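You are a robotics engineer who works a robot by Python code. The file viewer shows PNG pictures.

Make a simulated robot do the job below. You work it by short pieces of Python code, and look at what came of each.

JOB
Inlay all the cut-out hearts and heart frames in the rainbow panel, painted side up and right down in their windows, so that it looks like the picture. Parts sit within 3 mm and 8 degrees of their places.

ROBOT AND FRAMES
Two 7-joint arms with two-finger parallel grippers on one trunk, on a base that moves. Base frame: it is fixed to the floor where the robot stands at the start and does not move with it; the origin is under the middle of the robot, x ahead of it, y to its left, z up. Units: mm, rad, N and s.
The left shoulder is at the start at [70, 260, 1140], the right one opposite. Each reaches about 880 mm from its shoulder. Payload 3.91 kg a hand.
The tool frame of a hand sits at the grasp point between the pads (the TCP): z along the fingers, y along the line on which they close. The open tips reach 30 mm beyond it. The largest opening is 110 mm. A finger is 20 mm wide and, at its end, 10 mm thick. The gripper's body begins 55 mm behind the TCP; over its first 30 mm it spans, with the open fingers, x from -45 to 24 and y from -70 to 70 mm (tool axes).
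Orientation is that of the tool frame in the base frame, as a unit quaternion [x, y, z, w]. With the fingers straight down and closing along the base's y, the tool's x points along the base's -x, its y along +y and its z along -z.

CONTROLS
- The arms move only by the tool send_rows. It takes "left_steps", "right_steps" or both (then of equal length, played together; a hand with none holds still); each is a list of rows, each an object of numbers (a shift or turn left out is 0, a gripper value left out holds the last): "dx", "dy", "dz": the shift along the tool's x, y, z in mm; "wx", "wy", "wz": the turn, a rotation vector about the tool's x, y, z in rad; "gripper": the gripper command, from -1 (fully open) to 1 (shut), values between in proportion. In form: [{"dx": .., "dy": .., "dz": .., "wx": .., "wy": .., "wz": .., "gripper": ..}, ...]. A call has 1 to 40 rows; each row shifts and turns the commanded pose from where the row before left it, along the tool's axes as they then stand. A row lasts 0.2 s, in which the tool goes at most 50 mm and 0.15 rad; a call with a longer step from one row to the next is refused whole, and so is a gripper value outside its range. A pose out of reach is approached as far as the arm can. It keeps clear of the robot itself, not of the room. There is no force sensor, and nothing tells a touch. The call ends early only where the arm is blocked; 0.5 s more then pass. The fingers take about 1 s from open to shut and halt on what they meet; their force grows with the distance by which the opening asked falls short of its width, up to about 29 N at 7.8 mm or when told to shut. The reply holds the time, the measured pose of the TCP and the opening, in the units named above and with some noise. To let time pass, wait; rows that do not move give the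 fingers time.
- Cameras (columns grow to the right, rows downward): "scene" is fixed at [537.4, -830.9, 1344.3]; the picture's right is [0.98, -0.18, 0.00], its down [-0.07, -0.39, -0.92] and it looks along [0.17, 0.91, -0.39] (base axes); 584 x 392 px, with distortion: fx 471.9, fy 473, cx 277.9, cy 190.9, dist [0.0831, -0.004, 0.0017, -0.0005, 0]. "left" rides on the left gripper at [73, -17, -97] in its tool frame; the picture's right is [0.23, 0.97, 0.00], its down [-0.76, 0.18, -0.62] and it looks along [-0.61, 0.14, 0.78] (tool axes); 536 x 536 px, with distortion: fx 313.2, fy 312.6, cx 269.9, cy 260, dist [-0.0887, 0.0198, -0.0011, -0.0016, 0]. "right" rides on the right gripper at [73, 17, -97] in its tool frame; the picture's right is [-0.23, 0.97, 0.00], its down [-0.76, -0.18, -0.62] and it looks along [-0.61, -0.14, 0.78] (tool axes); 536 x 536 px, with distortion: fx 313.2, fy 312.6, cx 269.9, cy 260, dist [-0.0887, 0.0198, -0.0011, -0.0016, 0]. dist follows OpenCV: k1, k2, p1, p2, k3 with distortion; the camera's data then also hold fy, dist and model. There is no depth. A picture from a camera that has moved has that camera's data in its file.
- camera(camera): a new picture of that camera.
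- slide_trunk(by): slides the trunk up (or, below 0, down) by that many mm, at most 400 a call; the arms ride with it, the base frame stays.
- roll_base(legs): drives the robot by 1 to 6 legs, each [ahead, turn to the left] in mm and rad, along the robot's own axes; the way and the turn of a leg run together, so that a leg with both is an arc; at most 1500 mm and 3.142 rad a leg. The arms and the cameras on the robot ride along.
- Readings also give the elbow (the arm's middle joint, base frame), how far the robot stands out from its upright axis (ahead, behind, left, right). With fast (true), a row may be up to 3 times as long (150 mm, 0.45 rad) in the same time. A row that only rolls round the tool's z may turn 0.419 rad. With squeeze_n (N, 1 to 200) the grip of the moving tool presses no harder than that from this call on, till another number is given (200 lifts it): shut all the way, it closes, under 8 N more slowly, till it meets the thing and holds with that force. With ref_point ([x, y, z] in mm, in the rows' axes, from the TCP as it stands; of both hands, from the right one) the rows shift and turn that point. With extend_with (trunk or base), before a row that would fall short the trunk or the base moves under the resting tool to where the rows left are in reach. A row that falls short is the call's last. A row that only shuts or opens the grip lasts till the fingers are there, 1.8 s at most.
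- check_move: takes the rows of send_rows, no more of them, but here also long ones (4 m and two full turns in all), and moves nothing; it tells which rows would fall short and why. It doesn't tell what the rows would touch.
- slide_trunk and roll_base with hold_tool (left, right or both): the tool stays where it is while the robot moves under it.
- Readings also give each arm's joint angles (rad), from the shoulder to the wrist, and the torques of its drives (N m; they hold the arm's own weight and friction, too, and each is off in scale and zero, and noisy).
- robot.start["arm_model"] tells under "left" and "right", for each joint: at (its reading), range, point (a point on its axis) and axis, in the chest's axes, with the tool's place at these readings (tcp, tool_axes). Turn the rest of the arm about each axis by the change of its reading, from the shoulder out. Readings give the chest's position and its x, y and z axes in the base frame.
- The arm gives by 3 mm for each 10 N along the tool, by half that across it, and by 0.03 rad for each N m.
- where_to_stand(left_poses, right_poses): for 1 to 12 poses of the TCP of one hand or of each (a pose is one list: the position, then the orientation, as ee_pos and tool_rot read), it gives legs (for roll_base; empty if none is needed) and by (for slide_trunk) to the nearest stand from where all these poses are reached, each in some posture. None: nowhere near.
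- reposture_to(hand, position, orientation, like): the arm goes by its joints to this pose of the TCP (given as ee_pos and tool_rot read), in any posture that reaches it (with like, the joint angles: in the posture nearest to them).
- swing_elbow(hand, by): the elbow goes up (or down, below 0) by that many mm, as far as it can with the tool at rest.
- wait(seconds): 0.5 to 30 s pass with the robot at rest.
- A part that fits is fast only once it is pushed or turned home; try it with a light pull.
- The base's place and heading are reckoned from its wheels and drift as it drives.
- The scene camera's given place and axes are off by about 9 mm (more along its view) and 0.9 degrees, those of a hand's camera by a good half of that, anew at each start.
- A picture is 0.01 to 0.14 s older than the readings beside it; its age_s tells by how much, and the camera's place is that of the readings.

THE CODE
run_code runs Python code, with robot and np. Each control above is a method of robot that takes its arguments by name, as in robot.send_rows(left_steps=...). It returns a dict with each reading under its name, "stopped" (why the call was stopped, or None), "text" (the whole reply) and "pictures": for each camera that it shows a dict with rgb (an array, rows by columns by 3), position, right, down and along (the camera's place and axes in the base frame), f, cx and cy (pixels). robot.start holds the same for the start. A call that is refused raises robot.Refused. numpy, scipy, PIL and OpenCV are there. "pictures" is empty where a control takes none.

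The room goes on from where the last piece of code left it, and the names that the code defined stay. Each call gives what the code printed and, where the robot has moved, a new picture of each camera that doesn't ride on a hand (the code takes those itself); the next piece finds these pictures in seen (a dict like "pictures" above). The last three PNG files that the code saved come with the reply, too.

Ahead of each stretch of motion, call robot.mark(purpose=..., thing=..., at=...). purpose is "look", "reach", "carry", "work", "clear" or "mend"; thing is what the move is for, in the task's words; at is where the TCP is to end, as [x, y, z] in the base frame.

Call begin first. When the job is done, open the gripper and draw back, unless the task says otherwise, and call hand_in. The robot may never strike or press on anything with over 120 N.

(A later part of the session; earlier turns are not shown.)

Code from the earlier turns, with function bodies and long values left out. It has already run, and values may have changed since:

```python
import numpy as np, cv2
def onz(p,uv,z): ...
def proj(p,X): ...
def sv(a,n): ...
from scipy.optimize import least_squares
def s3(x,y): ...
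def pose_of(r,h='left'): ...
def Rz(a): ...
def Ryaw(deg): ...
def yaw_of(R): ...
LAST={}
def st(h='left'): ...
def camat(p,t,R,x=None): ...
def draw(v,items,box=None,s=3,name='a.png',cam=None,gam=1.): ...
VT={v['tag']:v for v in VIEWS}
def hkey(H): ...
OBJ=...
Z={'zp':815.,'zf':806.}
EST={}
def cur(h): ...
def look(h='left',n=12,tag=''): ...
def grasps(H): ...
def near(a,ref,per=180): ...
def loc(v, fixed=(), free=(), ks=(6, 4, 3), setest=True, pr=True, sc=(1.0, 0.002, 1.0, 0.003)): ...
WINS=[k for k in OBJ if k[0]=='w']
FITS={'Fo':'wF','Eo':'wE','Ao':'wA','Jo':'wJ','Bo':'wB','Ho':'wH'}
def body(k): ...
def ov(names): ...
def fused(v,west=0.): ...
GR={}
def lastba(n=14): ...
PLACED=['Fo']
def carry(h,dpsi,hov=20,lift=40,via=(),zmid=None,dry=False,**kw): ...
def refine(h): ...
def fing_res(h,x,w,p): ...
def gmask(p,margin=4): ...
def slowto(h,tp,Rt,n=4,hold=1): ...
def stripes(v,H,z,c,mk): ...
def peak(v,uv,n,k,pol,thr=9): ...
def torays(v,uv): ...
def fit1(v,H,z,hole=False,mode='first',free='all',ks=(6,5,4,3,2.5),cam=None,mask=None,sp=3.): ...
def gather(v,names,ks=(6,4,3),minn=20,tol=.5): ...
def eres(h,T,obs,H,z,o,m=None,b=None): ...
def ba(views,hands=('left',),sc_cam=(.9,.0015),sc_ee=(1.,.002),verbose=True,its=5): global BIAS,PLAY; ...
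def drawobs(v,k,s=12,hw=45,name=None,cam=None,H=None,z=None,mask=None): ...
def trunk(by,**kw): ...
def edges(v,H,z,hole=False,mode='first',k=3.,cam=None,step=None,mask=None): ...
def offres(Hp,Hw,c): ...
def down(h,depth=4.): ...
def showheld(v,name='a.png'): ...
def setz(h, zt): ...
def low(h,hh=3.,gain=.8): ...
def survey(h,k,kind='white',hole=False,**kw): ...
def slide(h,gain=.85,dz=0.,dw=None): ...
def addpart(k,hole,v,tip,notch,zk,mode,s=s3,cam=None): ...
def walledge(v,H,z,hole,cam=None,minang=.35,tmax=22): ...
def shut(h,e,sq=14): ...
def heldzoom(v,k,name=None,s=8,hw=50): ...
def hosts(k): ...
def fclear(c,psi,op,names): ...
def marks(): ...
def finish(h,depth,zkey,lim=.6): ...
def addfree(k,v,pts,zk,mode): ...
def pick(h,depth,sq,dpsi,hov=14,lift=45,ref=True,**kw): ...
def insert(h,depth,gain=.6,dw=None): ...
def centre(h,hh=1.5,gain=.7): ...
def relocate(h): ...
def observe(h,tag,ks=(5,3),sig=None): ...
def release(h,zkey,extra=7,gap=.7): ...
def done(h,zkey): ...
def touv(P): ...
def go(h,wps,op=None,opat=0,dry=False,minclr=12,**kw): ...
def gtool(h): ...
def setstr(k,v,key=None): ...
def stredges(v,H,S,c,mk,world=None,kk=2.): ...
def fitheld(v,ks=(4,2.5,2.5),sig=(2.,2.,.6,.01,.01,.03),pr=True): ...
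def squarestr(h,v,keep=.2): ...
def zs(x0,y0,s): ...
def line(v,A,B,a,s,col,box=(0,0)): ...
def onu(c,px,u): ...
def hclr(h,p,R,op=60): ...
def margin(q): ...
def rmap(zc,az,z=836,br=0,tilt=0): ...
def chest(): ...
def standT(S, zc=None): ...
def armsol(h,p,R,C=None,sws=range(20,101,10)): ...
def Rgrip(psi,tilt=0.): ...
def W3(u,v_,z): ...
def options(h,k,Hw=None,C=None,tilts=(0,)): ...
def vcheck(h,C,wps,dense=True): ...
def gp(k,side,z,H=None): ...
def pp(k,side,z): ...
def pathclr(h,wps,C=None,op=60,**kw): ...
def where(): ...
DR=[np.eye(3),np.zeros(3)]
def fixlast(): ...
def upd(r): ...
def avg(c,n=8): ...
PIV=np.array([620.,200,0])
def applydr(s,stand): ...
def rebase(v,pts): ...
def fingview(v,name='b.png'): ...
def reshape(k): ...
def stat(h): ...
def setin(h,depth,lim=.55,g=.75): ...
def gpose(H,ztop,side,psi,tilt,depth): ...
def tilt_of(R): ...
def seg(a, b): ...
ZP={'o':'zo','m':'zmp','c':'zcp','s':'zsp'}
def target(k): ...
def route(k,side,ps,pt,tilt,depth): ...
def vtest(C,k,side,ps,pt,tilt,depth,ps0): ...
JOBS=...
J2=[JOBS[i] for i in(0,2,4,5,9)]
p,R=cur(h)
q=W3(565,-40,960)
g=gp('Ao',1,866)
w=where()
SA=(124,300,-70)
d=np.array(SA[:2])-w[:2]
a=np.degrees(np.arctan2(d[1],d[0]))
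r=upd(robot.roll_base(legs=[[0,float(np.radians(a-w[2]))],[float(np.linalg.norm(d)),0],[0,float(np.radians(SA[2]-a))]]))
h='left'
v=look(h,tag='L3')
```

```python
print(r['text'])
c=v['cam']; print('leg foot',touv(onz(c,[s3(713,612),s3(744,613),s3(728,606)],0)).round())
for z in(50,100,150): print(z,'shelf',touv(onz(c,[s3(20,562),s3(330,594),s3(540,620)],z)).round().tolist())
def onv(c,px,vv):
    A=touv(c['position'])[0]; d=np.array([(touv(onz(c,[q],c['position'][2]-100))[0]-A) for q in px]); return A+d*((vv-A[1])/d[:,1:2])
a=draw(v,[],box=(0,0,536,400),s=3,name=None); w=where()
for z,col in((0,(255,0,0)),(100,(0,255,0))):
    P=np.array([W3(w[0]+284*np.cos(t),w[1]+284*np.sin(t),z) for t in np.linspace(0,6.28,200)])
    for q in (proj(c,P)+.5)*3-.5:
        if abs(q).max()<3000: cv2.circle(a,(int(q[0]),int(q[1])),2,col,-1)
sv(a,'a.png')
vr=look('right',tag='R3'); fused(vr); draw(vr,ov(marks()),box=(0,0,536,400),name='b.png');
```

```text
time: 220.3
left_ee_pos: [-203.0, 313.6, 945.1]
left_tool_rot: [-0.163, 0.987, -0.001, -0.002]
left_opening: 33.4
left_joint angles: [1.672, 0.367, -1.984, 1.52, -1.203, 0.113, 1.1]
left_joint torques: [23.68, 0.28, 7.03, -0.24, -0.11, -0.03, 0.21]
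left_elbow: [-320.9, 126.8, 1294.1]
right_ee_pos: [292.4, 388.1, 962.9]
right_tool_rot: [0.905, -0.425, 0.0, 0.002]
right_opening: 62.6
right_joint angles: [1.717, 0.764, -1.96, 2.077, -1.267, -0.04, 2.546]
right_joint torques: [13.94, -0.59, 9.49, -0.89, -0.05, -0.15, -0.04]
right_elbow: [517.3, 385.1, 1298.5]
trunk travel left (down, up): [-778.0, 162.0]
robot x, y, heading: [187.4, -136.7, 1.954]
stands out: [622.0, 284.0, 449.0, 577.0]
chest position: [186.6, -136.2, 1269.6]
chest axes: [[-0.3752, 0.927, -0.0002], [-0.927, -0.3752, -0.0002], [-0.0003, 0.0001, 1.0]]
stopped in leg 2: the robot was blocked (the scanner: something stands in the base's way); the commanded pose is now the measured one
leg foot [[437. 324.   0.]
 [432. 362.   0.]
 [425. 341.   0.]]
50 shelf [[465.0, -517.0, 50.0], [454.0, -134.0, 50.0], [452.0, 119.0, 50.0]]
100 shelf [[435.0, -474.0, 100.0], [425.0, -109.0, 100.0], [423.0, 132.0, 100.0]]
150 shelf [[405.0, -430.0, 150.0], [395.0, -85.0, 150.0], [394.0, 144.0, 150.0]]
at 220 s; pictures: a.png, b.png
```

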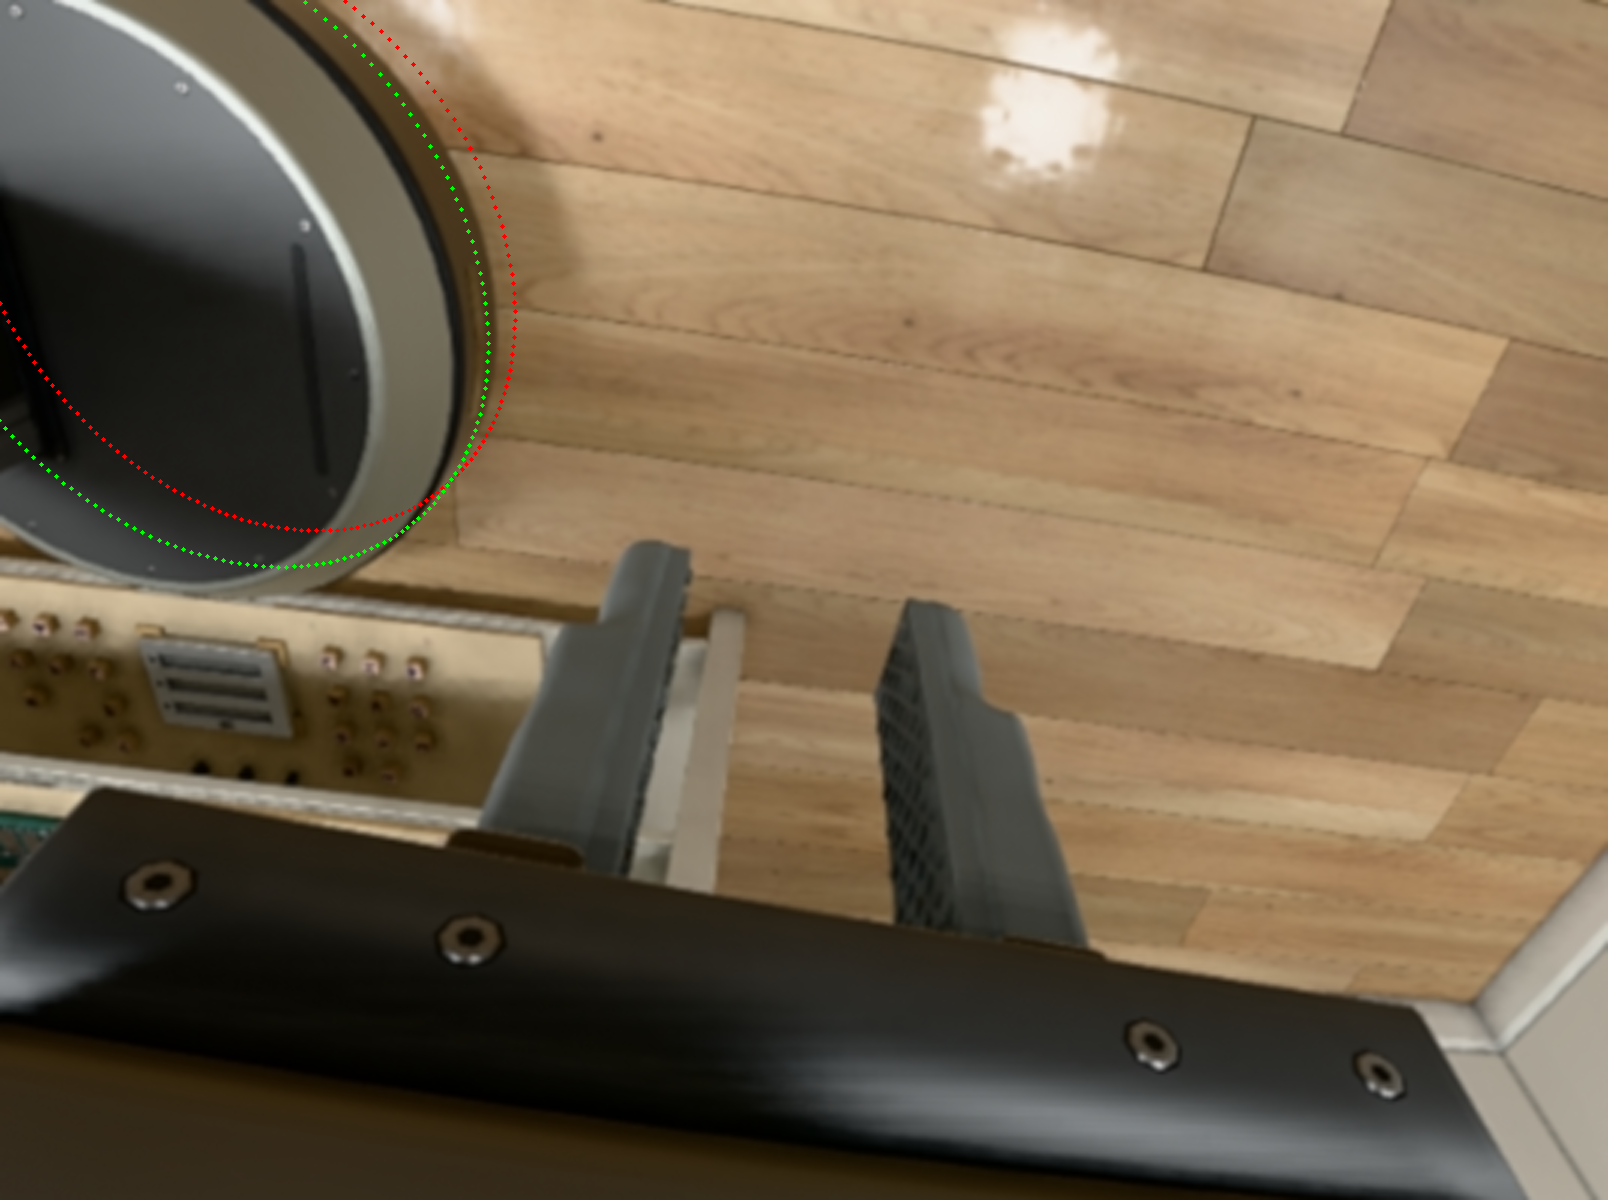

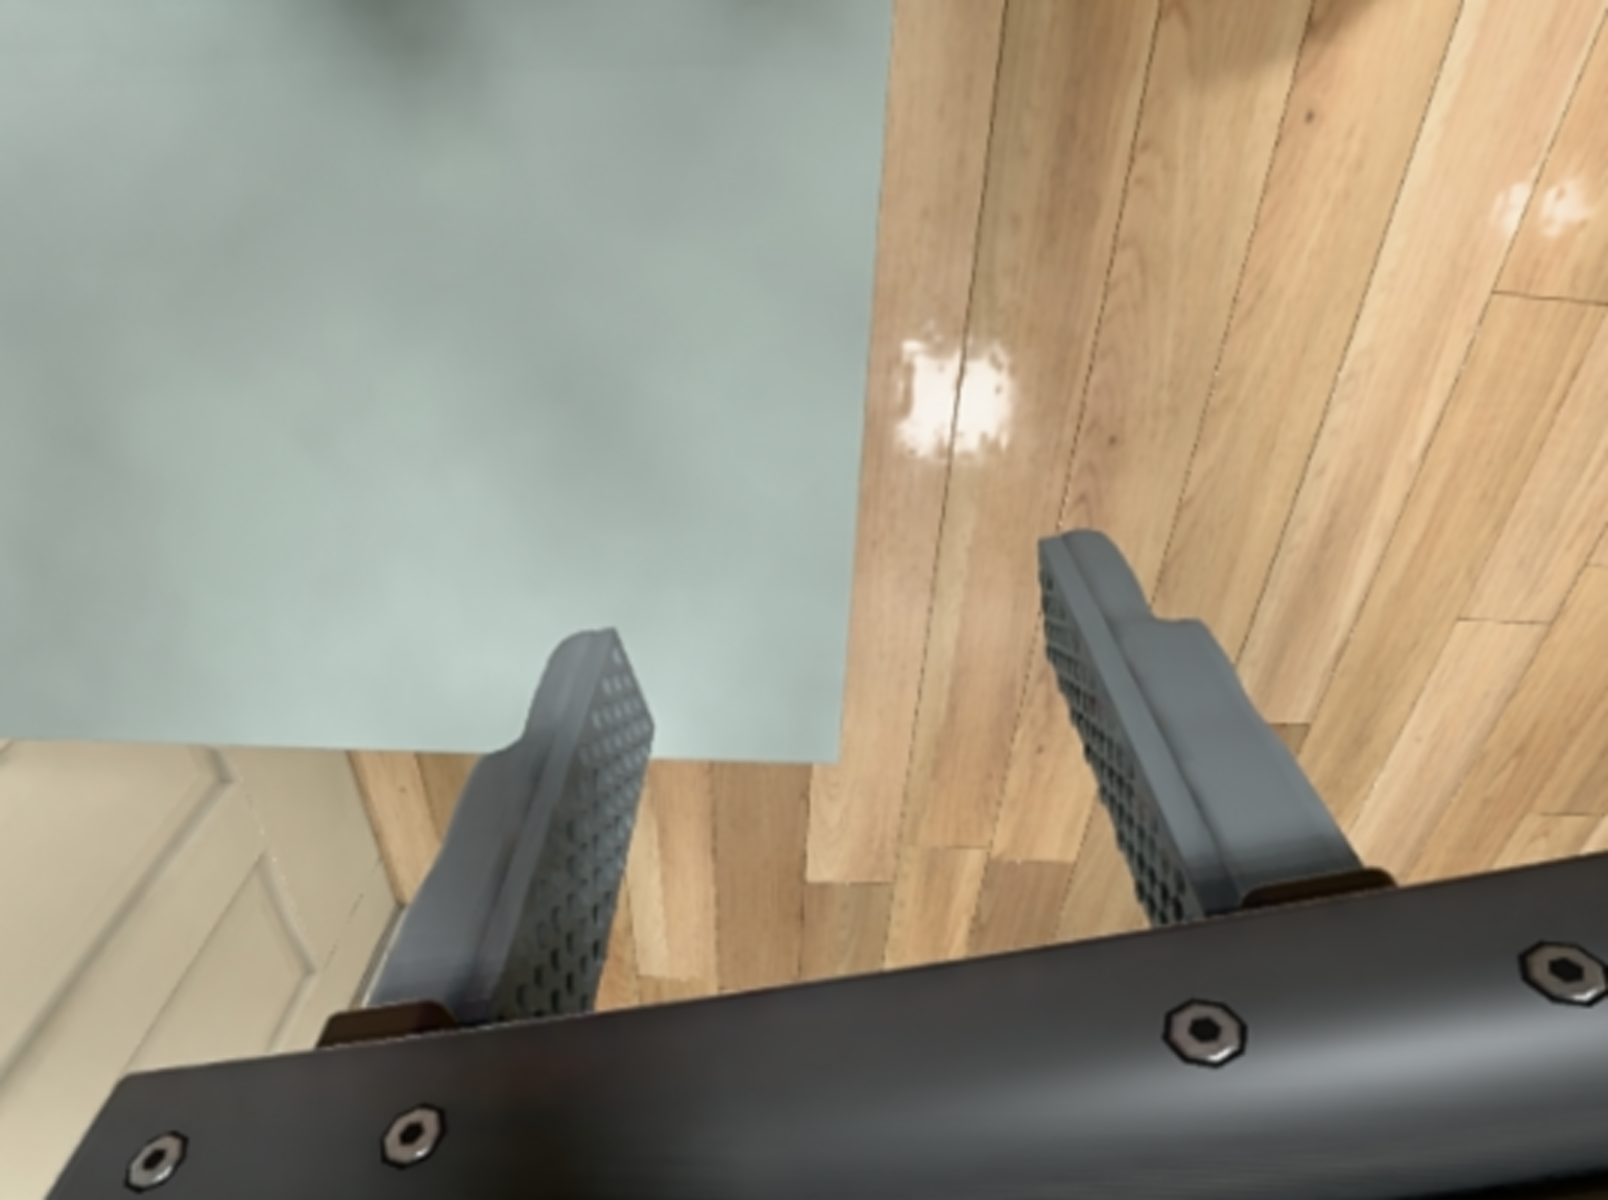

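```python
print(touv(onz(vr['cam'],[s3(838,763),s3(891,10),s3(866,400),s3(20,739),s3(450,752)],800)).round(1))
v1=VT['R1']; print(touv(onz(v1['cam'],[s3(1016,868),s3(800,630),s3(560,325),s3(880,937)],800)).round(1))
for S in((108,296,-72),(104,296,-74),(110,305,-75)):
    print(S); CA=standT(S,1265)
    for j in J2+[JOBS[3]]: vtest(CA,*j,-140)
```

```text
[[408.6 364.9 800. ]
 [412.  154.8 800. ]
 [410.1 241.2 800. ]
 [701.8 369.8 800. ]
 [543.7 367.3 800. ]]
[[ 416.5  362.   800. ]
 [ 424.4  100.4  800. ]
 [ 414.7 -116.3  800. ]
 [ 542.8  364.1  800. ]]
(108, 296, -72)
Ao 1 -114 -185 0 clr [101.  80.] pick row 2/6 every row is in reach
Am 0 3 -99 -11 clr [220.  30.] pick row 4/9 every row is in reach
Ac 1 -94 -185 0 clr [402. 236.] pick row 3/7 every row is in reach
Fc 1 -182 -191 28 clr [456.  13.] pick row 2/5 every row is in reach
Hm 0 -111 -109 22 clr [288.  16.] pick row 2/5 every row is in reach
Gs 0 15 -152 -10 clr [293.  47.] pick row 5/11 every row is in reach
(104, 296, -74)
Ao 1 -114 -185 0 clr [101.  80.] pick row 2/6 every row is in reach
Am 0 3 -99 -11 clr [220.  30.] pick row 4/9 every row is in reach
Ac 1 -94 -185 0 clr [402. 236.] pick row 3/7 every row is in reach
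Fc 1 -182 -191 28 clr [456.  13.] pick row 2/5 every row is in reach
Hm 0 -111 -109 22 clr [288.  16.] pick row 2/5 every row is in reach
Gs 0 15 -152 -10 clr [293.  47.] pick row 5/11 every row is in reach
(110, 305, -75)
Ao 1 -114 -185 0 clr [101.  80.] pick row 2/6 every row is in reach
Am 0 3 -99 -11 clr [220.  30.] pick row 5/10 every row is in reach
Ac 1 -94 -185 0 clr [402. 236.] pick row 3/7 every row is in reach
Fc 1 -182 -191 28 clr [456.  13.] pick row 2/5 every row is in reach
Hm 0 -111 -109 22 clr [288.  16.] pick row 2/5 every row is in reach
Gs 0 15 -152 -10 clr [293.  47.] pick row 5/11 every row is in reach
at 220 s; pictures: scene
```

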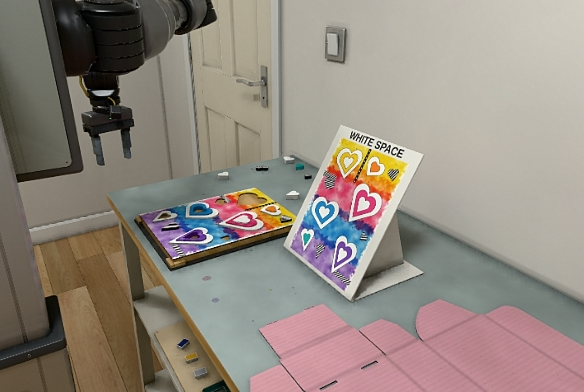

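```python
w=np.array([116,-198,87.7]); SA=(107,297,-73); d=np.array(SA[:2])-w[:2]; a=np.degrees(np.arctan2(d[1],d[0]))+.2
robot.mark(purpose='reach',thing='white heart frame',at=[float(x) for x in gp('Ao',1,866)])
r=upd(robot.roll_base(legs=[[0,float(np.radians(a-w[2]))],[float(np.linalg.norm(d)),0],[0,float(np.radians(SA[2]-a))]])); EST.clear(); STAND=4; print(where())
def assume(S):
    ch,Cm=chest(); cb,Cb=standT(S); da=np.arctan2(Cb[1,0],Cb[0,0])-np.arctan2(Cm[1,0],Cm[0,0]); A=Rz(da); t=cb-A@ch; t[2]=0
    DR[1]=A@DR[1]+t; DR[0]=A@DR[0]; fixlast()
if not r['stopped']: assume(SA)
h='left'; v=look(h,tag='L4'); fused(v); draw(v,ov(marks()),box=(0,0,536,360)); st(h)
```

```text
[102.39351502 286.85526295 -74.6896026 ]
left t 230.3 pos [493.07  -9.51 944.9 ] yaw -144.9 z-axis [ 0.003  0.005 -1.   ] open 33.4 q [1.672, 0.368, -1.983, 1.518, -1.204, 0.113, 1.098] elbow [550.29, 200.85, 1293.7] chest [-7.64, 315.59, 1269.1]
at 230 s; pictures: scene, a.png
```

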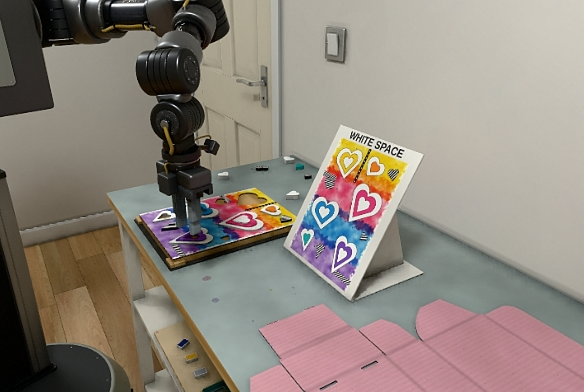

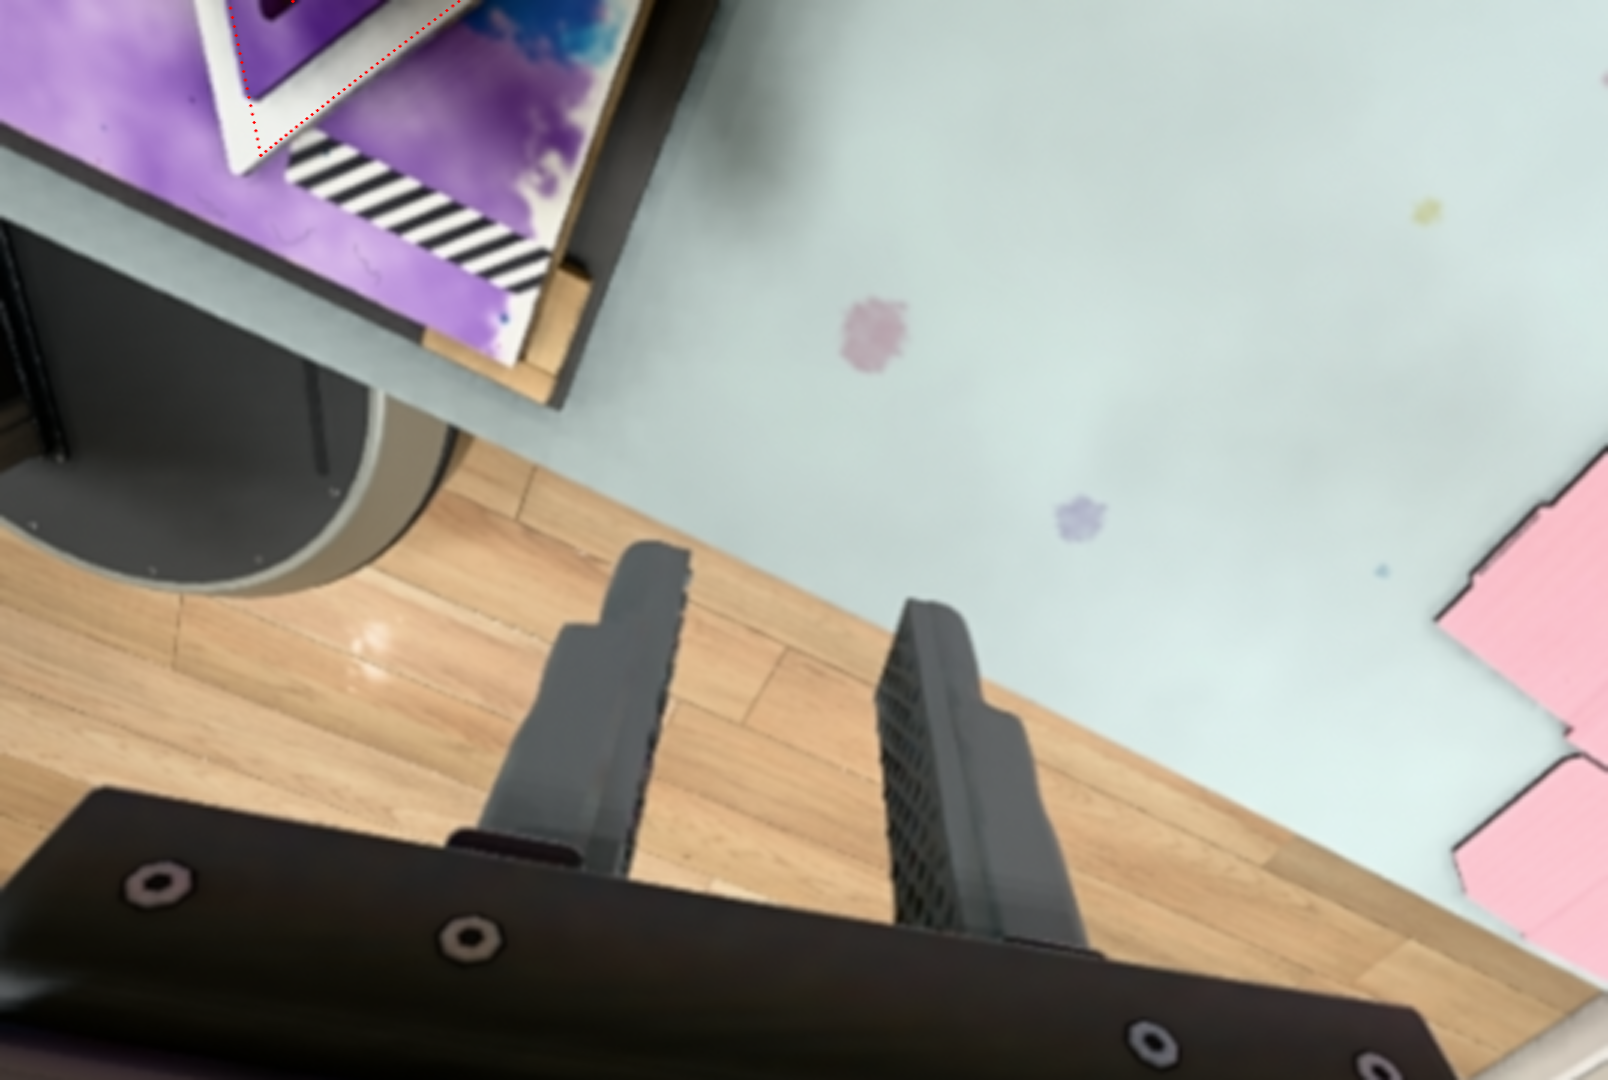

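```python
def rebase2(v,X,U):
    T=v['cam']['T']
    def f(s): A=Rz(s[2]); return (proj(camat(v,A@(T[0]-PIV)+PIV+[s[0],s[1],0],A@T[1]),X)-U).ravel()
    o=least_squares(f,np.zeros(3),x_scale='jac'); print('drift',(o.x*[1,1,1e3]).round(1),o.fun.round(1)); v['obs']={}; applydr(o.x,STAND); EST.clear()
X=np.r_[onz(VT['R0']['cam'],[s3(939,441),s3(799,498),s3(865,664),s3(702,627)],800),[np.r_[hkey(OBJ['Jo']['H'])[0],Z['zo']]]]
rebase2(v,X,np.array([s3(873,335),s3(1080,519),s3(1428,212),s3(1383,571),s3(236,177)]))
gather(v,['Jo'],ks=(4,3)); print(list(v['obs'])); lastba(); print(where()); draw(v,ov(marks()),box=(0,0,536,360))
def togrip(h,k,side,psi,thing,up=26,via=(),extra=11,hov=28,tilt=0.,depth=5.,dpsi=None,dry=False,**kw):
    p,R,ps,g=gpose(OBJ[k]['H'],Z[OBJ[k]['z']],side,psi,tilt,depth); p0,R0_=cur(h); Z1=np.array([0,0,1.])
    wps=([(p0+up*Z1,R0_)] if up else [])+list(via); pa,Ra=wps[-1] if wps else (p0,R0_); y0=yaw_of(Ra)
    ps=near(ps,y0+(dpsi or 0),360)
    wps+=seg((pa,y0,tilt_of(Ra)),(p+(hov+depth+14)*Z1,ps,tilt))+[(p+(hov+depth)*Z1,R)]
    kw={**dict(blend=18,vend=9,op=min(g[2]+extra,110),opat=3 if up else 0),**kw}
    if dry: return go(h,wps+[(p,R)],dry=True,**kw)
    GR[h]=dict(k=k,side=side,psi=psi,thing=thing,tilt=tilt); robot.mark(purpose='reach',thing=thing,at=[float(x) for x in p])
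    go(h,wps,**kw); st(h); v=look(h,tag='hov'+k); fused(v); return v
def down(h,depth=4.):
    G=GR[h];k=G['k']; gp_=lambda:gpose(OBJ[k]['H'],Z[OBJ[k]['z']],G['side'],G['psi'],G['tilt'],depth); p,R,ps,g=gp_(); G['depth']=depth; G['w']=g[2]
    go(h,[(p+[0,0,16],R),(p,R)],vmax=20,acc=10,vend=4,blend=6,minclr=6); st(h)
    v=look(h,tag='at'+k); T=loc(v,marks(),[tuple(body(k))],ks=(7,5,3)); p,R,ps,g=gp_()
    e=Ryaw(ps).T@(p-T[0])+[0,0,30-depth]; da=near(ps-yaw_of(T[1]),0,360); print('grasp in tool',e.round(2),'yaw %.1f'%da)
    return v,e,(k in v['obs'] and abs(e[0])<4 and abs(e[1])<3.5 and abs(da)<4 and abs(e[2]-30+depth)<2.5)
togrip(h,'Ao',1,-114,'',up=0,via=[(W3(600,-90,925),Ryaw(-135))],depth=4.2,dry=True)
```

```text
drift [ 7.1  0.1 12.3] [ 0.7  0.5  0.6  0.7  0.  -0.4  0.   0.1 -1.1 -0.2]
['Jo']
stand 2 [-0.04  0.21  0.05] stand 4 [0.35 0.47 1.32] BA cost 1981.9 bias [ 0.05  0.12  0.04 -0.13] play 0.660 {'zc': 813.9, 'zf': 807.93, 'zm': 811.0, 'zmp': 826.93, 'zo': 823.83, 'zp': 819.81, 'zs': 809.99} [array([ 2.02,  3.24, -9.88,  2.93, -1.02, -7.98]), array([-0.88, -4.05, -0.07,  0.31, -1.46, -2.84])]
[109.6113836  287.43429073 -72.21801065]
clearance stand 41 wall 80
16 every row is in reach
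at 230 s; pictures: scene, a.png
```

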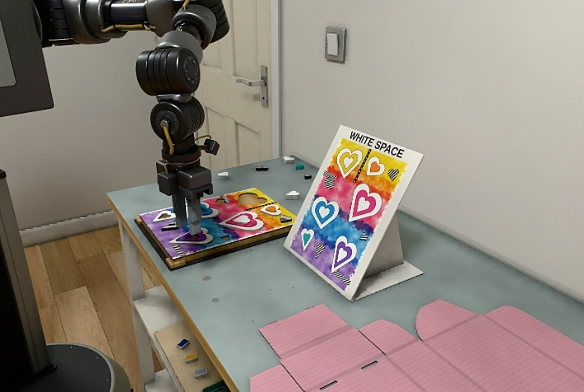

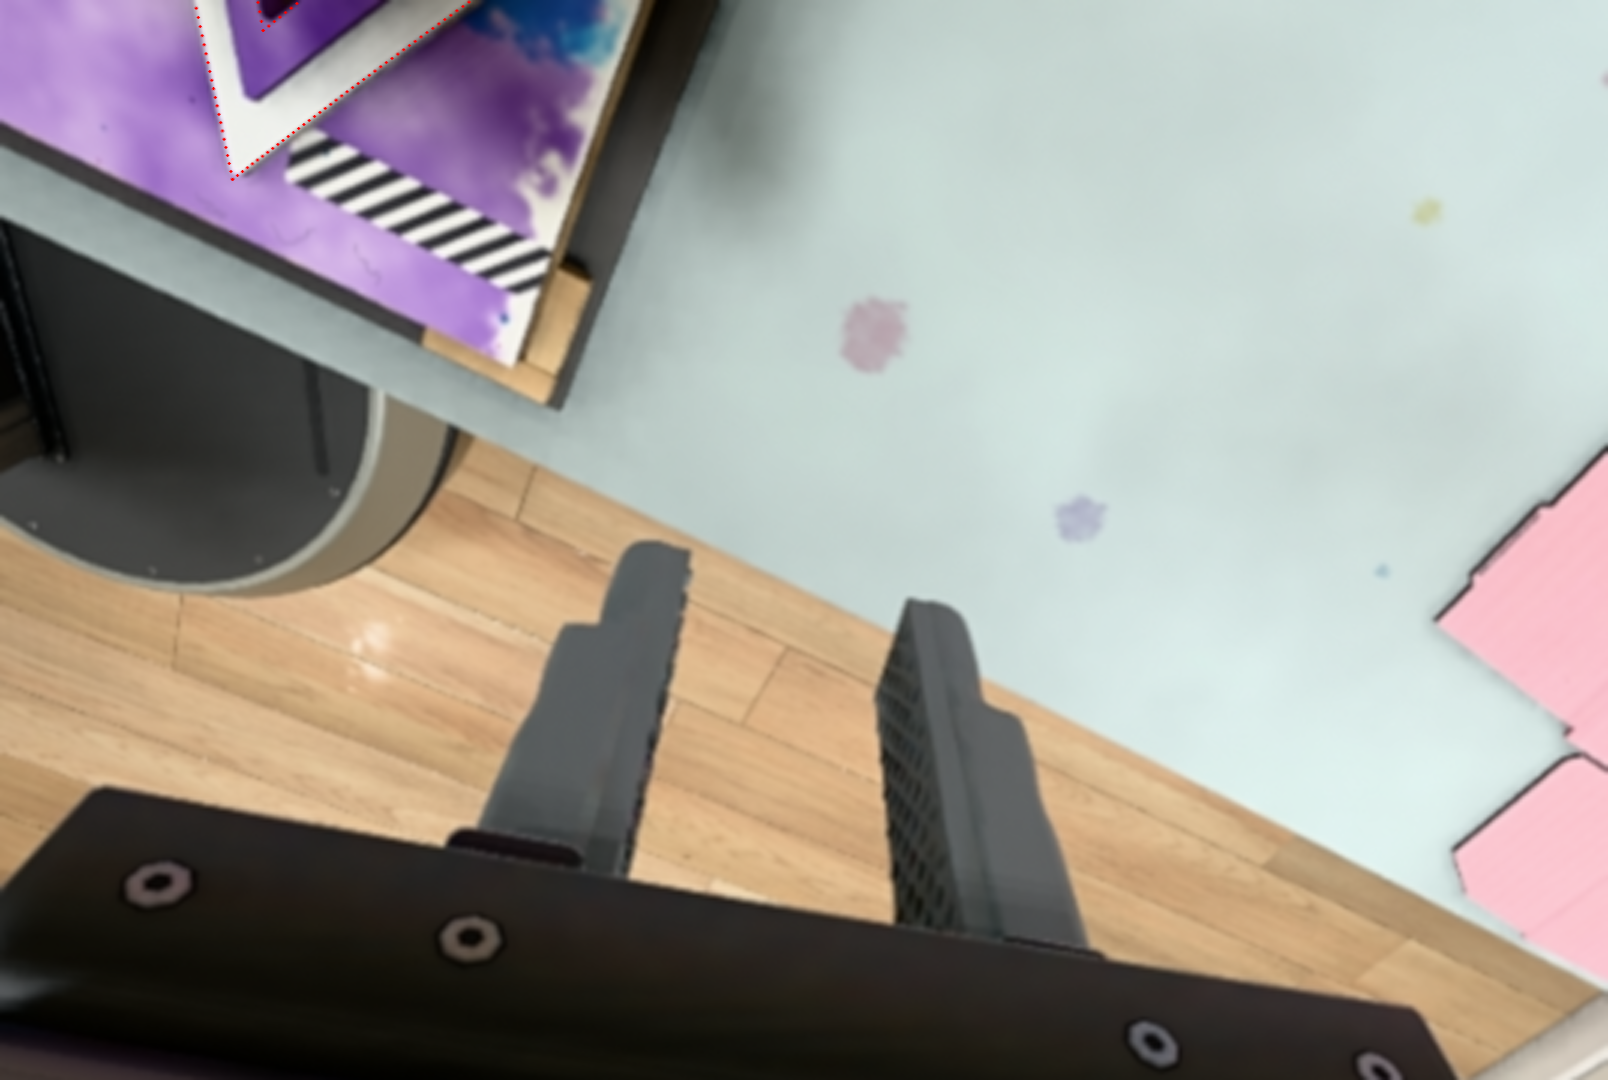

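```python
v=togrip(h,'Ao',1,-114,'white heart frame',up=0,via=[(W3(600,-90,925),Ryaw(-135))],depth=4.2)
survey(h,'Ao','white',hole=True,rng_=6,ang=6); print(where())
```

```text
clearance stand 42 wall 80
left t 234.0 pos [857.82 291.92 865.1 ] yaw -114.4 z-axis [-0.003 -0.002 -1.   ] open 91.2 q [1.372, 0.681, -2.423, 0.335, -0.925, 0.813, 0.476] elbow [603.07, 328.68, 1184.1] chest [-1.25, 307.32, 1266.8]
coarse Ao 60.0 [1. 0. 0.]
Ao fit [865.03 304.82   1.85  26.04  22.63  20.74  58.86  -0.39] 0.11 244 | expected [26.   22.58 20.7  58.63 -0.39]
hole 60.0 0.7 [865.5  300.8    1.85  18.76  16.34  14.53  42.1   -0.41] 0.12 171
stand 2 [-0.01 -0.01 -0.04] stand 4 [-0.64 -0.06 -0.77] BA cost 1997.6 bias [ 0.05  0.12  0.04 -0.13] play 0.658 {'zc': 813.9, 'zf': 807.93, 'zm': 811.0, 'zmp': 826.92, 'zo': 823.83, 'zp': 819.8, 'zs': 809.98} [array([ 2.02,  3.25, -9.89,  2.92, -1.02, -7.88]), array([-0.88, -4.04, -0.08,  0.3 , -1.46, -2.79])]
['Ao', 'Ao_in', 'Jc'] [864.02 304.59   1.85  25.97  22.57  20.72  58.7   -0.4 ] dx [-0.28 -0.05 -0.14]
[109.60816235 287.56425081 -72.21756905]
at 234 s; pictures: scene, a.png
```

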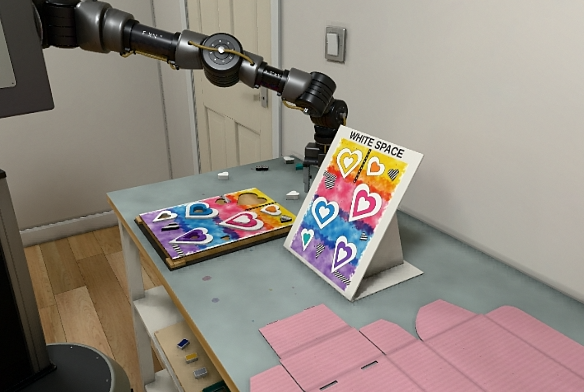

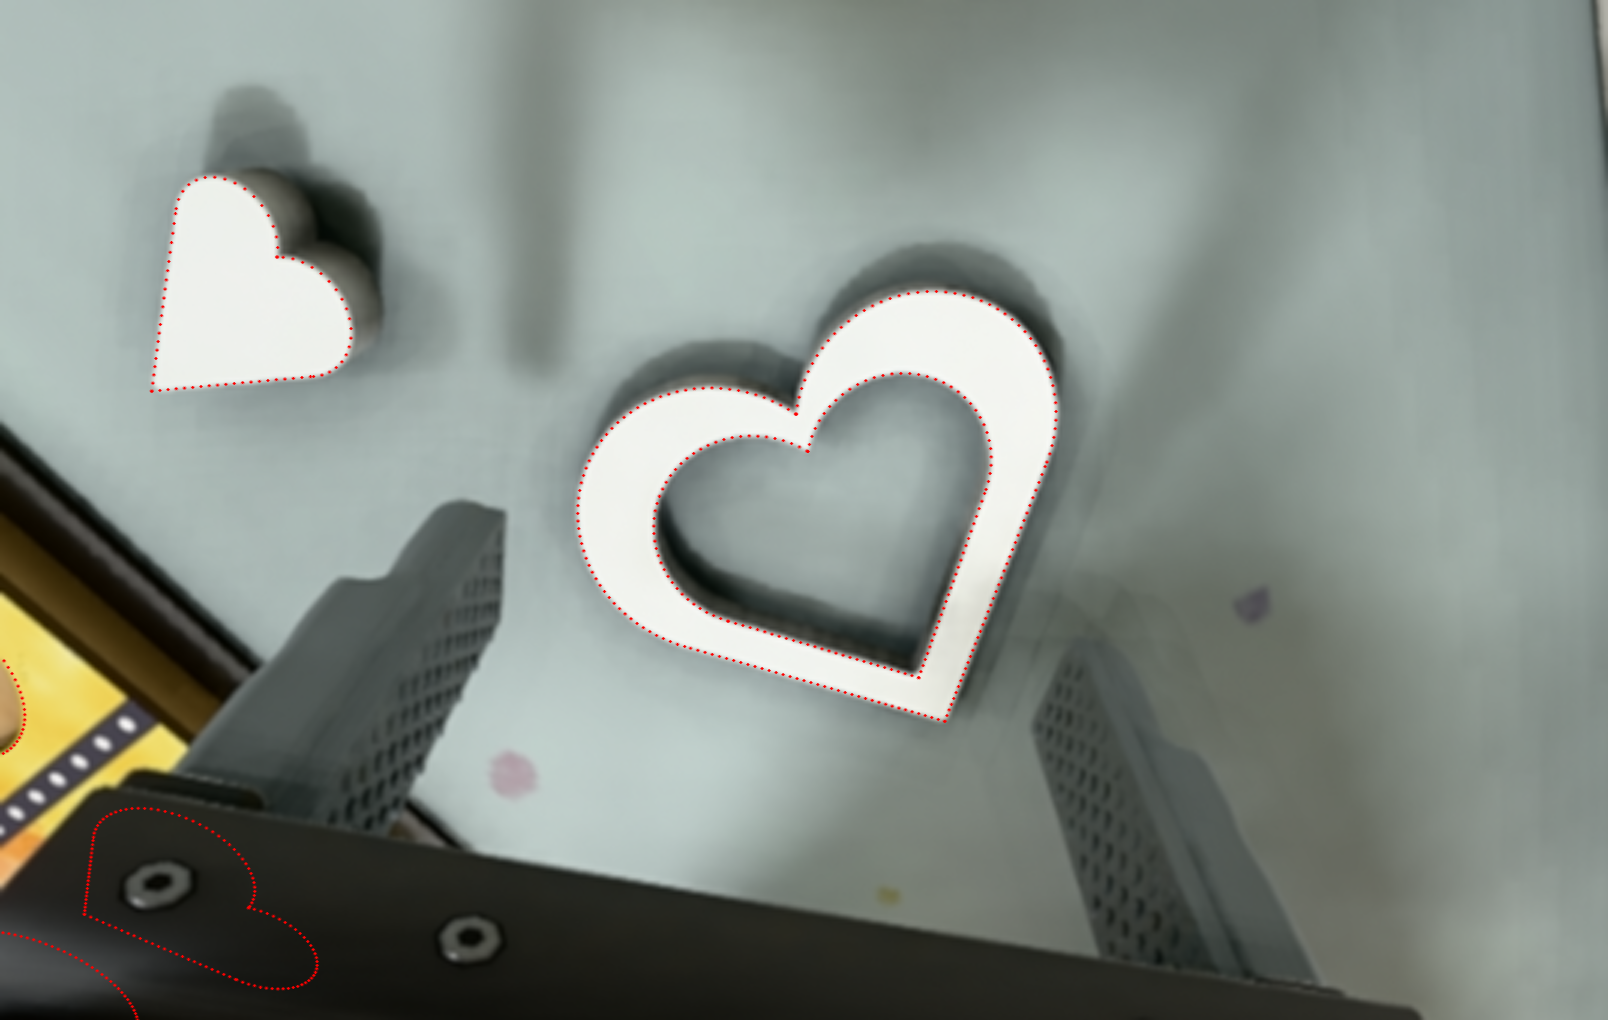

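```python
v,ok=pick(h,4.4,16,-71,hov=14,lift=45); print(ok,stat(h),gtool(h))
```

```text
left t 235.8 pos [858.15 293.08 836.9 ] yaw -114.3 z-axis [ 0.003 -0.005 -1.   ] open 91.2 q [1.292, 0.66, -2.478, 0.288, -0.784, 0.869, 0.59] elbow [590.94, 324.9, 1158.5] chest [-1.71, 308.14, 1266.8]
atAo pose [856.53 295.   835.15] yaw -114.33 z [ 3.9 -2.8] sd [0.12 0.11 0.05 1.05 1.02 1.35] 
  vs cam [-0.62  0.07  0.26] [-0.7  0.4 -1.1] vs ee [-1.62  1.92 -1.75] [ 2.2 -0.7 -0.3] vs plan [-0.4   1.94  1.62] [-2.8 -3.9  0.4]
   {'Jc': (108, 0.14), 'Ao': (286, 0.09), 'Ao_in': (200, 0.1)}
grasp in tool [-1.42  1.2  27.22] yaw 0.1
left t 237.2 pos [859.25 293.58 834.1 ] yaw -114.5 z-axis [ 0.001 -0.002 -1.   ] open 79.5 q [1.285, 0.654, -2.501, 0.279, -0.757, 0.887, 0.616] elbow [594.23, 328.41, 1152.8] chest [-1.91, 308.14, 1266.9]
held: shift [ 0.25 -1.05 -0.36] rot [-1.1 -1.   5.4] n 593 e80 0.12 t [12.28  1.71 25.24]
width 80.1
gripAo pose [856.93 294.68 833.19] yaw -114.40 z [ 2.8 -3.3] sd [0.15 0.12 0.25 1.57 1.54 1.35] 
  vs cam [ 0.93  0.7  -0.05] [ 0.5  0.1 -1. ] vs ee [-2.32  1.1  -0.91] [-1.6 -1.7  1.2] vs plan [ 0.4  -0.32 -0.34] [-0.5  1.1 -1.2]
   {'Jc': (108, 0.14)}
top in tool by landmarks 25.24 (108 points)
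left t 240.3 pos [653.93 327.51 867.9 ] yaw 175.6 z-axis [-0.    -0.002 -1.   ] open 79.5 q [1.576, 1.257, -2.07, 1.789, -1.086, -0.101, -0.25] elbow [609.18, 526.66, 1247.9] chest [-1.7, 307.64, 1259.1]
held: shift [ 0.05 -0.03  0.13] rot [-1.7  0.6 -1.2] n 566 e80 0.15 t [12.33  1.68 25.36]
overAo pose [653.21 328.01 867.38] yaw 175.56 z [-0.3  1.2] sd [0.06 0.05 0.15 0.87 0.88 0.39] 
  vs cam [ 0.11  0.3  -0.02] [-0.  -1.1  1. ] vs ee [-0.72  0.5  -0.52] [ 3.2  0.3 -0.7] vs plan [ 0.94 -0.27  0.35] [4.8 0.1 0.6]
   {'wA': (65, 0.17), 'wG': (35, 0.27), 'Bo': (154, 0.1), 'Eo': (103, 0.1)}
err xy [ 0.99 -0.09] yaw 0.11 h 14.21 (14.08..14.33) gap min -0.41 (play 0.61, misfit 0.09)
stand 2 [-0.01  0.   -0.1 ] stand 4 [-0.42  0.42  0.02] BA cost 2059.6 bias [ 0.05  0.12  0.04 -0.13] play 0.658 {'zc': 813.94, 'zf': 807.96, 'zm': 811.02, 'zmp': 826.94, 'zo': 823.85, 'zp': 819.82, 'zs': 810.01} [array([ 2.02,  3.26, -9.88,  2.93, -1.02, -7.74]), array([-0.87, -4.04, -0.09,  0.31, -1.48, -2.75])]
held: shift [-0.02  0.01  0.03] rot [-0.1  0.2  0. ] n 566 e80 0.14 t [12.31  1.69 25.39]
wA [664.42 325.54   0.62  26.56  23.15  20.71  59.8   -0.44] {'wA': 0.17, 'wG': 0.27, 'Bo': 0.1, 'Eo': 0.1}
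err xy [ 0.97 -0.1 ] yaw 0.11 h 14.13 (14.02..14.24) gap min -0.39 (play 0.61, misfit 0.10)
True {'e': array([ 0.96590715, -0.10486067]), 'h': np.float64(14.129058198861344), 'hmax': np.float64(14.237577333176318), 'over': np.float64(1.001752987137777), 'cl': np.float64(0.6071144601791435)} (array([-1.11, -0.06, 25.4 ]), np.float64(0.18057063154010677))
at 240 s; pictures: scene, a.png
```

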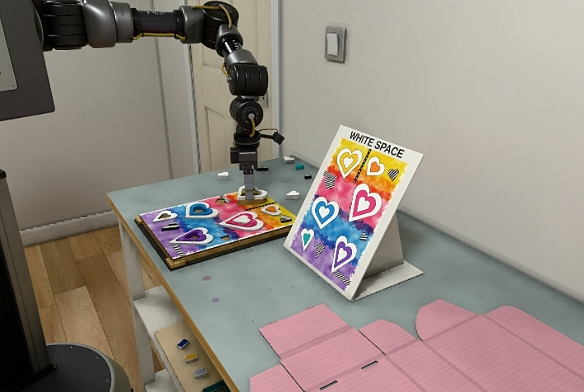

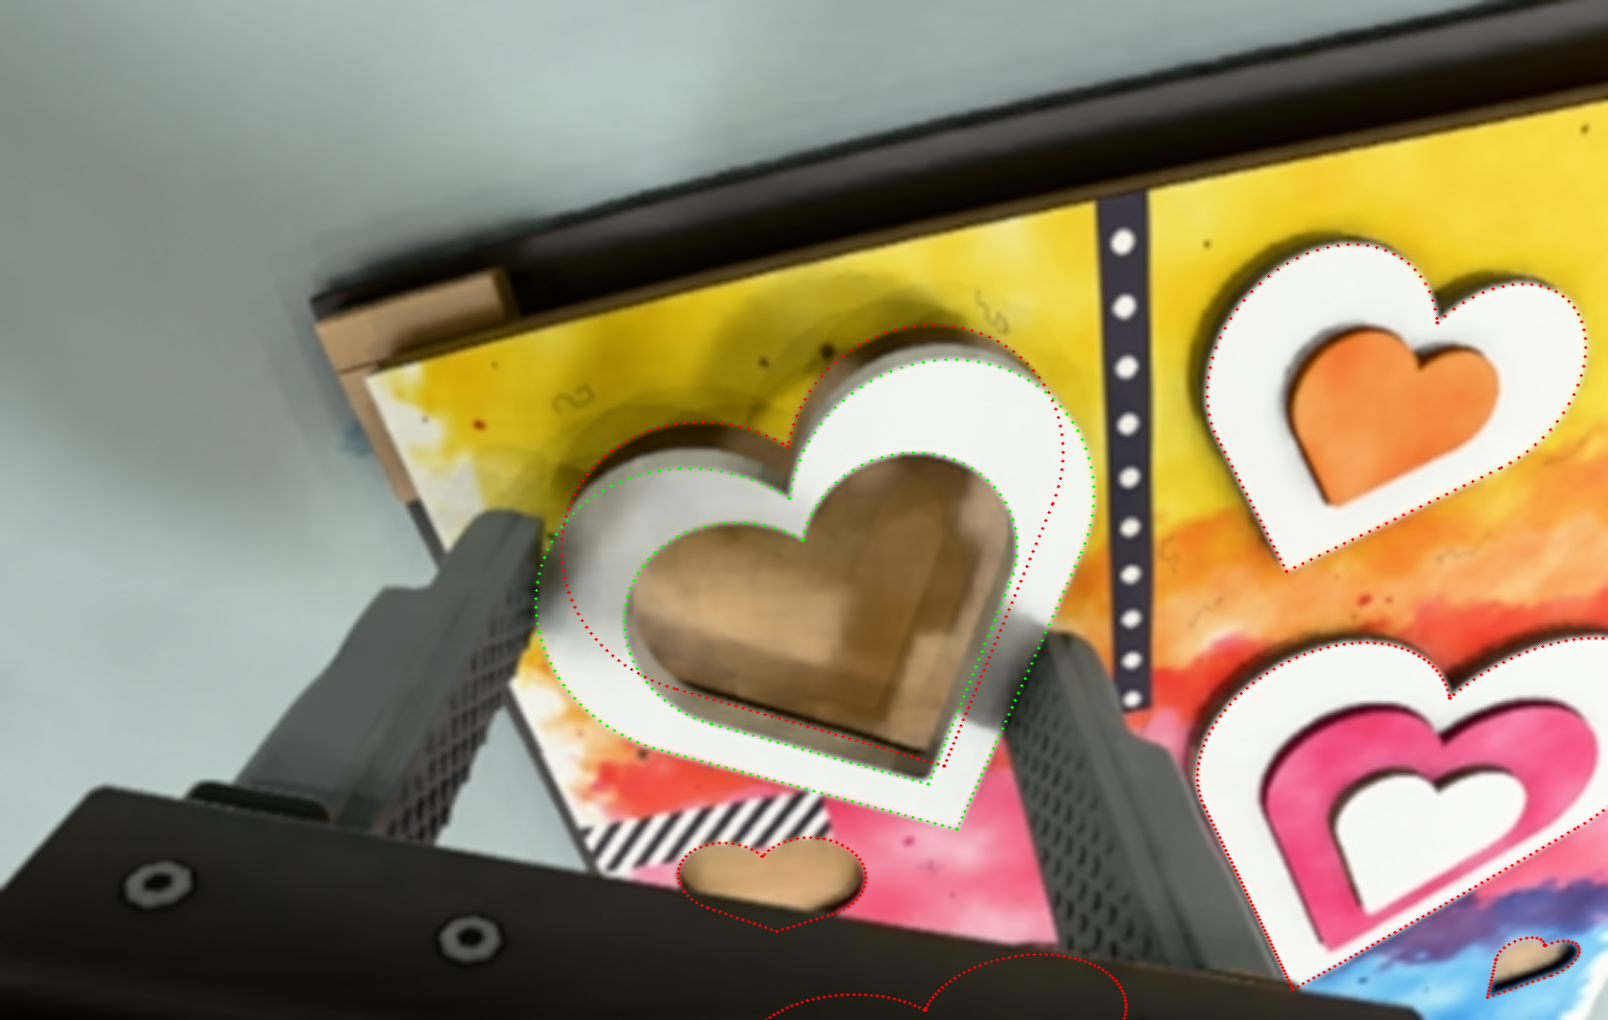

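```python
v,ok=setin(h,1.9,.5,.6); print(ok,stat(h)); showheld(v)
```

```text
held: shift [-0.02  0.01  0.05] rot [-0.2 -0.5  0.3] n 593 e80 0.14 t [12.29  1.7  25.44]
lowAo pose [652.25 326.92 856.59] yaw 175.70 z [-0.3  1.8] sd [0.06 0.05 0.15 0.91 1.01 0.44] 
  vs cam [0.36 0.64 1.16] [-0.7 -0.4 -0.3] vs ee [-1.07  0.89 -1.21] [ 1.8  0.3 -0.4] vs plan [-0.39 -1.21  0.37] [ 2.5 -0.3  3.5]
   {'wA': (46, 0.1), 'wG': (31, 0.2), 'Bo': (136, 0.09), 'Eo': (94, 0.08)}
err xy [-0.02 -1.13] yaw 0.23 h 3.32 (3.18..3.46) gap min -0.60 (play 0.61, misfit 0.10)
held: shift [-0.    0.01  0.  ] rot [ 0.1 -0.1 -0. ] n 593 e80 0.14 t [12.29  1.71 25.44]
cenAo pose [651.75 328.4  854.05] yaw 175.70 z [-0.5  2.1] sd [0.08 0.07 0.19 1.02 1.05 0.66] 
  vs cam [-0.34 -0.75 -0.18] [ 0.1 -0.3 -0.1] vs ee [-1.26  0.37 -0.85] [ 2.1  0.5 -0.3] vs plan [-0.51  0.68 -0.82] [0.3 0.1 0.1]
   {'wG': (27, 0.16), 'Bo': (133, 0.1), 'Eo': (91, 0.1)}
err xy [-0.53  0.35] yaw 0.23 h 0.78 (0.63..0.94) gap min -0.11 (play 0.61, misfit 0.10)
held: shift [ 0. -0. -0.] rot [0.1 0.  0.1] n 593 e80 0.14 t [12.29  1.71 25.44]
cenAo pose [651.72 328.28 854.2 ] yaw 175.70 z [-0.1  1.6] sd [0.08 0.07 0.18 1.02 1.04 0.65] 
  vs cam [-0.29 -0.74 -0.22] [-0.2 -0.5  0.1] vs ee [-1.19  0.45 -0.9 ] [ 3.6 -0.  -0.3] vs plan [-0.4   0.13  0.14] [-0.5 -0.4  0. ]
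   {'wG': (28, 0.2), 'Bo': (133, 0.08), 'Eo': (92, 0.09)}
err xy [-0.54  0.22] yaw 0.23 h 0.93 (0.80..1.07) gap min -0.09 (play 0.61, misfit 0.10)
held: shift [-0.02  0.01  0.03] rot [-0.1 -0.2 -0.1] n 593 e80 0.14 t [12.27  1.71 25.47]
inAo pose [652.05 328.24 851.4 ] yaw 175.71 z [0.1 0.5] sd [0.08 0.07 0.18 1.04 1.06 0.69] 
  vs cam [ 0.44  0.71 -0.64] [ 1.  -0.6  0.4] vs ee [-0.56  0.21  0.5 ] [ 2.5 -0.1 -0.2] vs plan [0.06 0.07 0.04] [-1.  -0.1  0.1]
   {'wG': (25, 0.23), 'Bo': (131, 0.09), 'Eo': (86, 0.1)}
err xy [-0.23  0.14] yaw 0.24 h -1.89 (-1.98..-1.79) gap min 0.24 (play 0.61, misfit 0.10)
True {'e': array([-0.22707366,  0.13765969]), 'h': np.float64(-1.8895457542834038), 'hmax': np.float64(-1.7932814096208176), 'over': np.float64(0.3720053688384791), 'cl': np.float64(0.6071144601791435)}
at 244 s; pictures: scene, a.png
```

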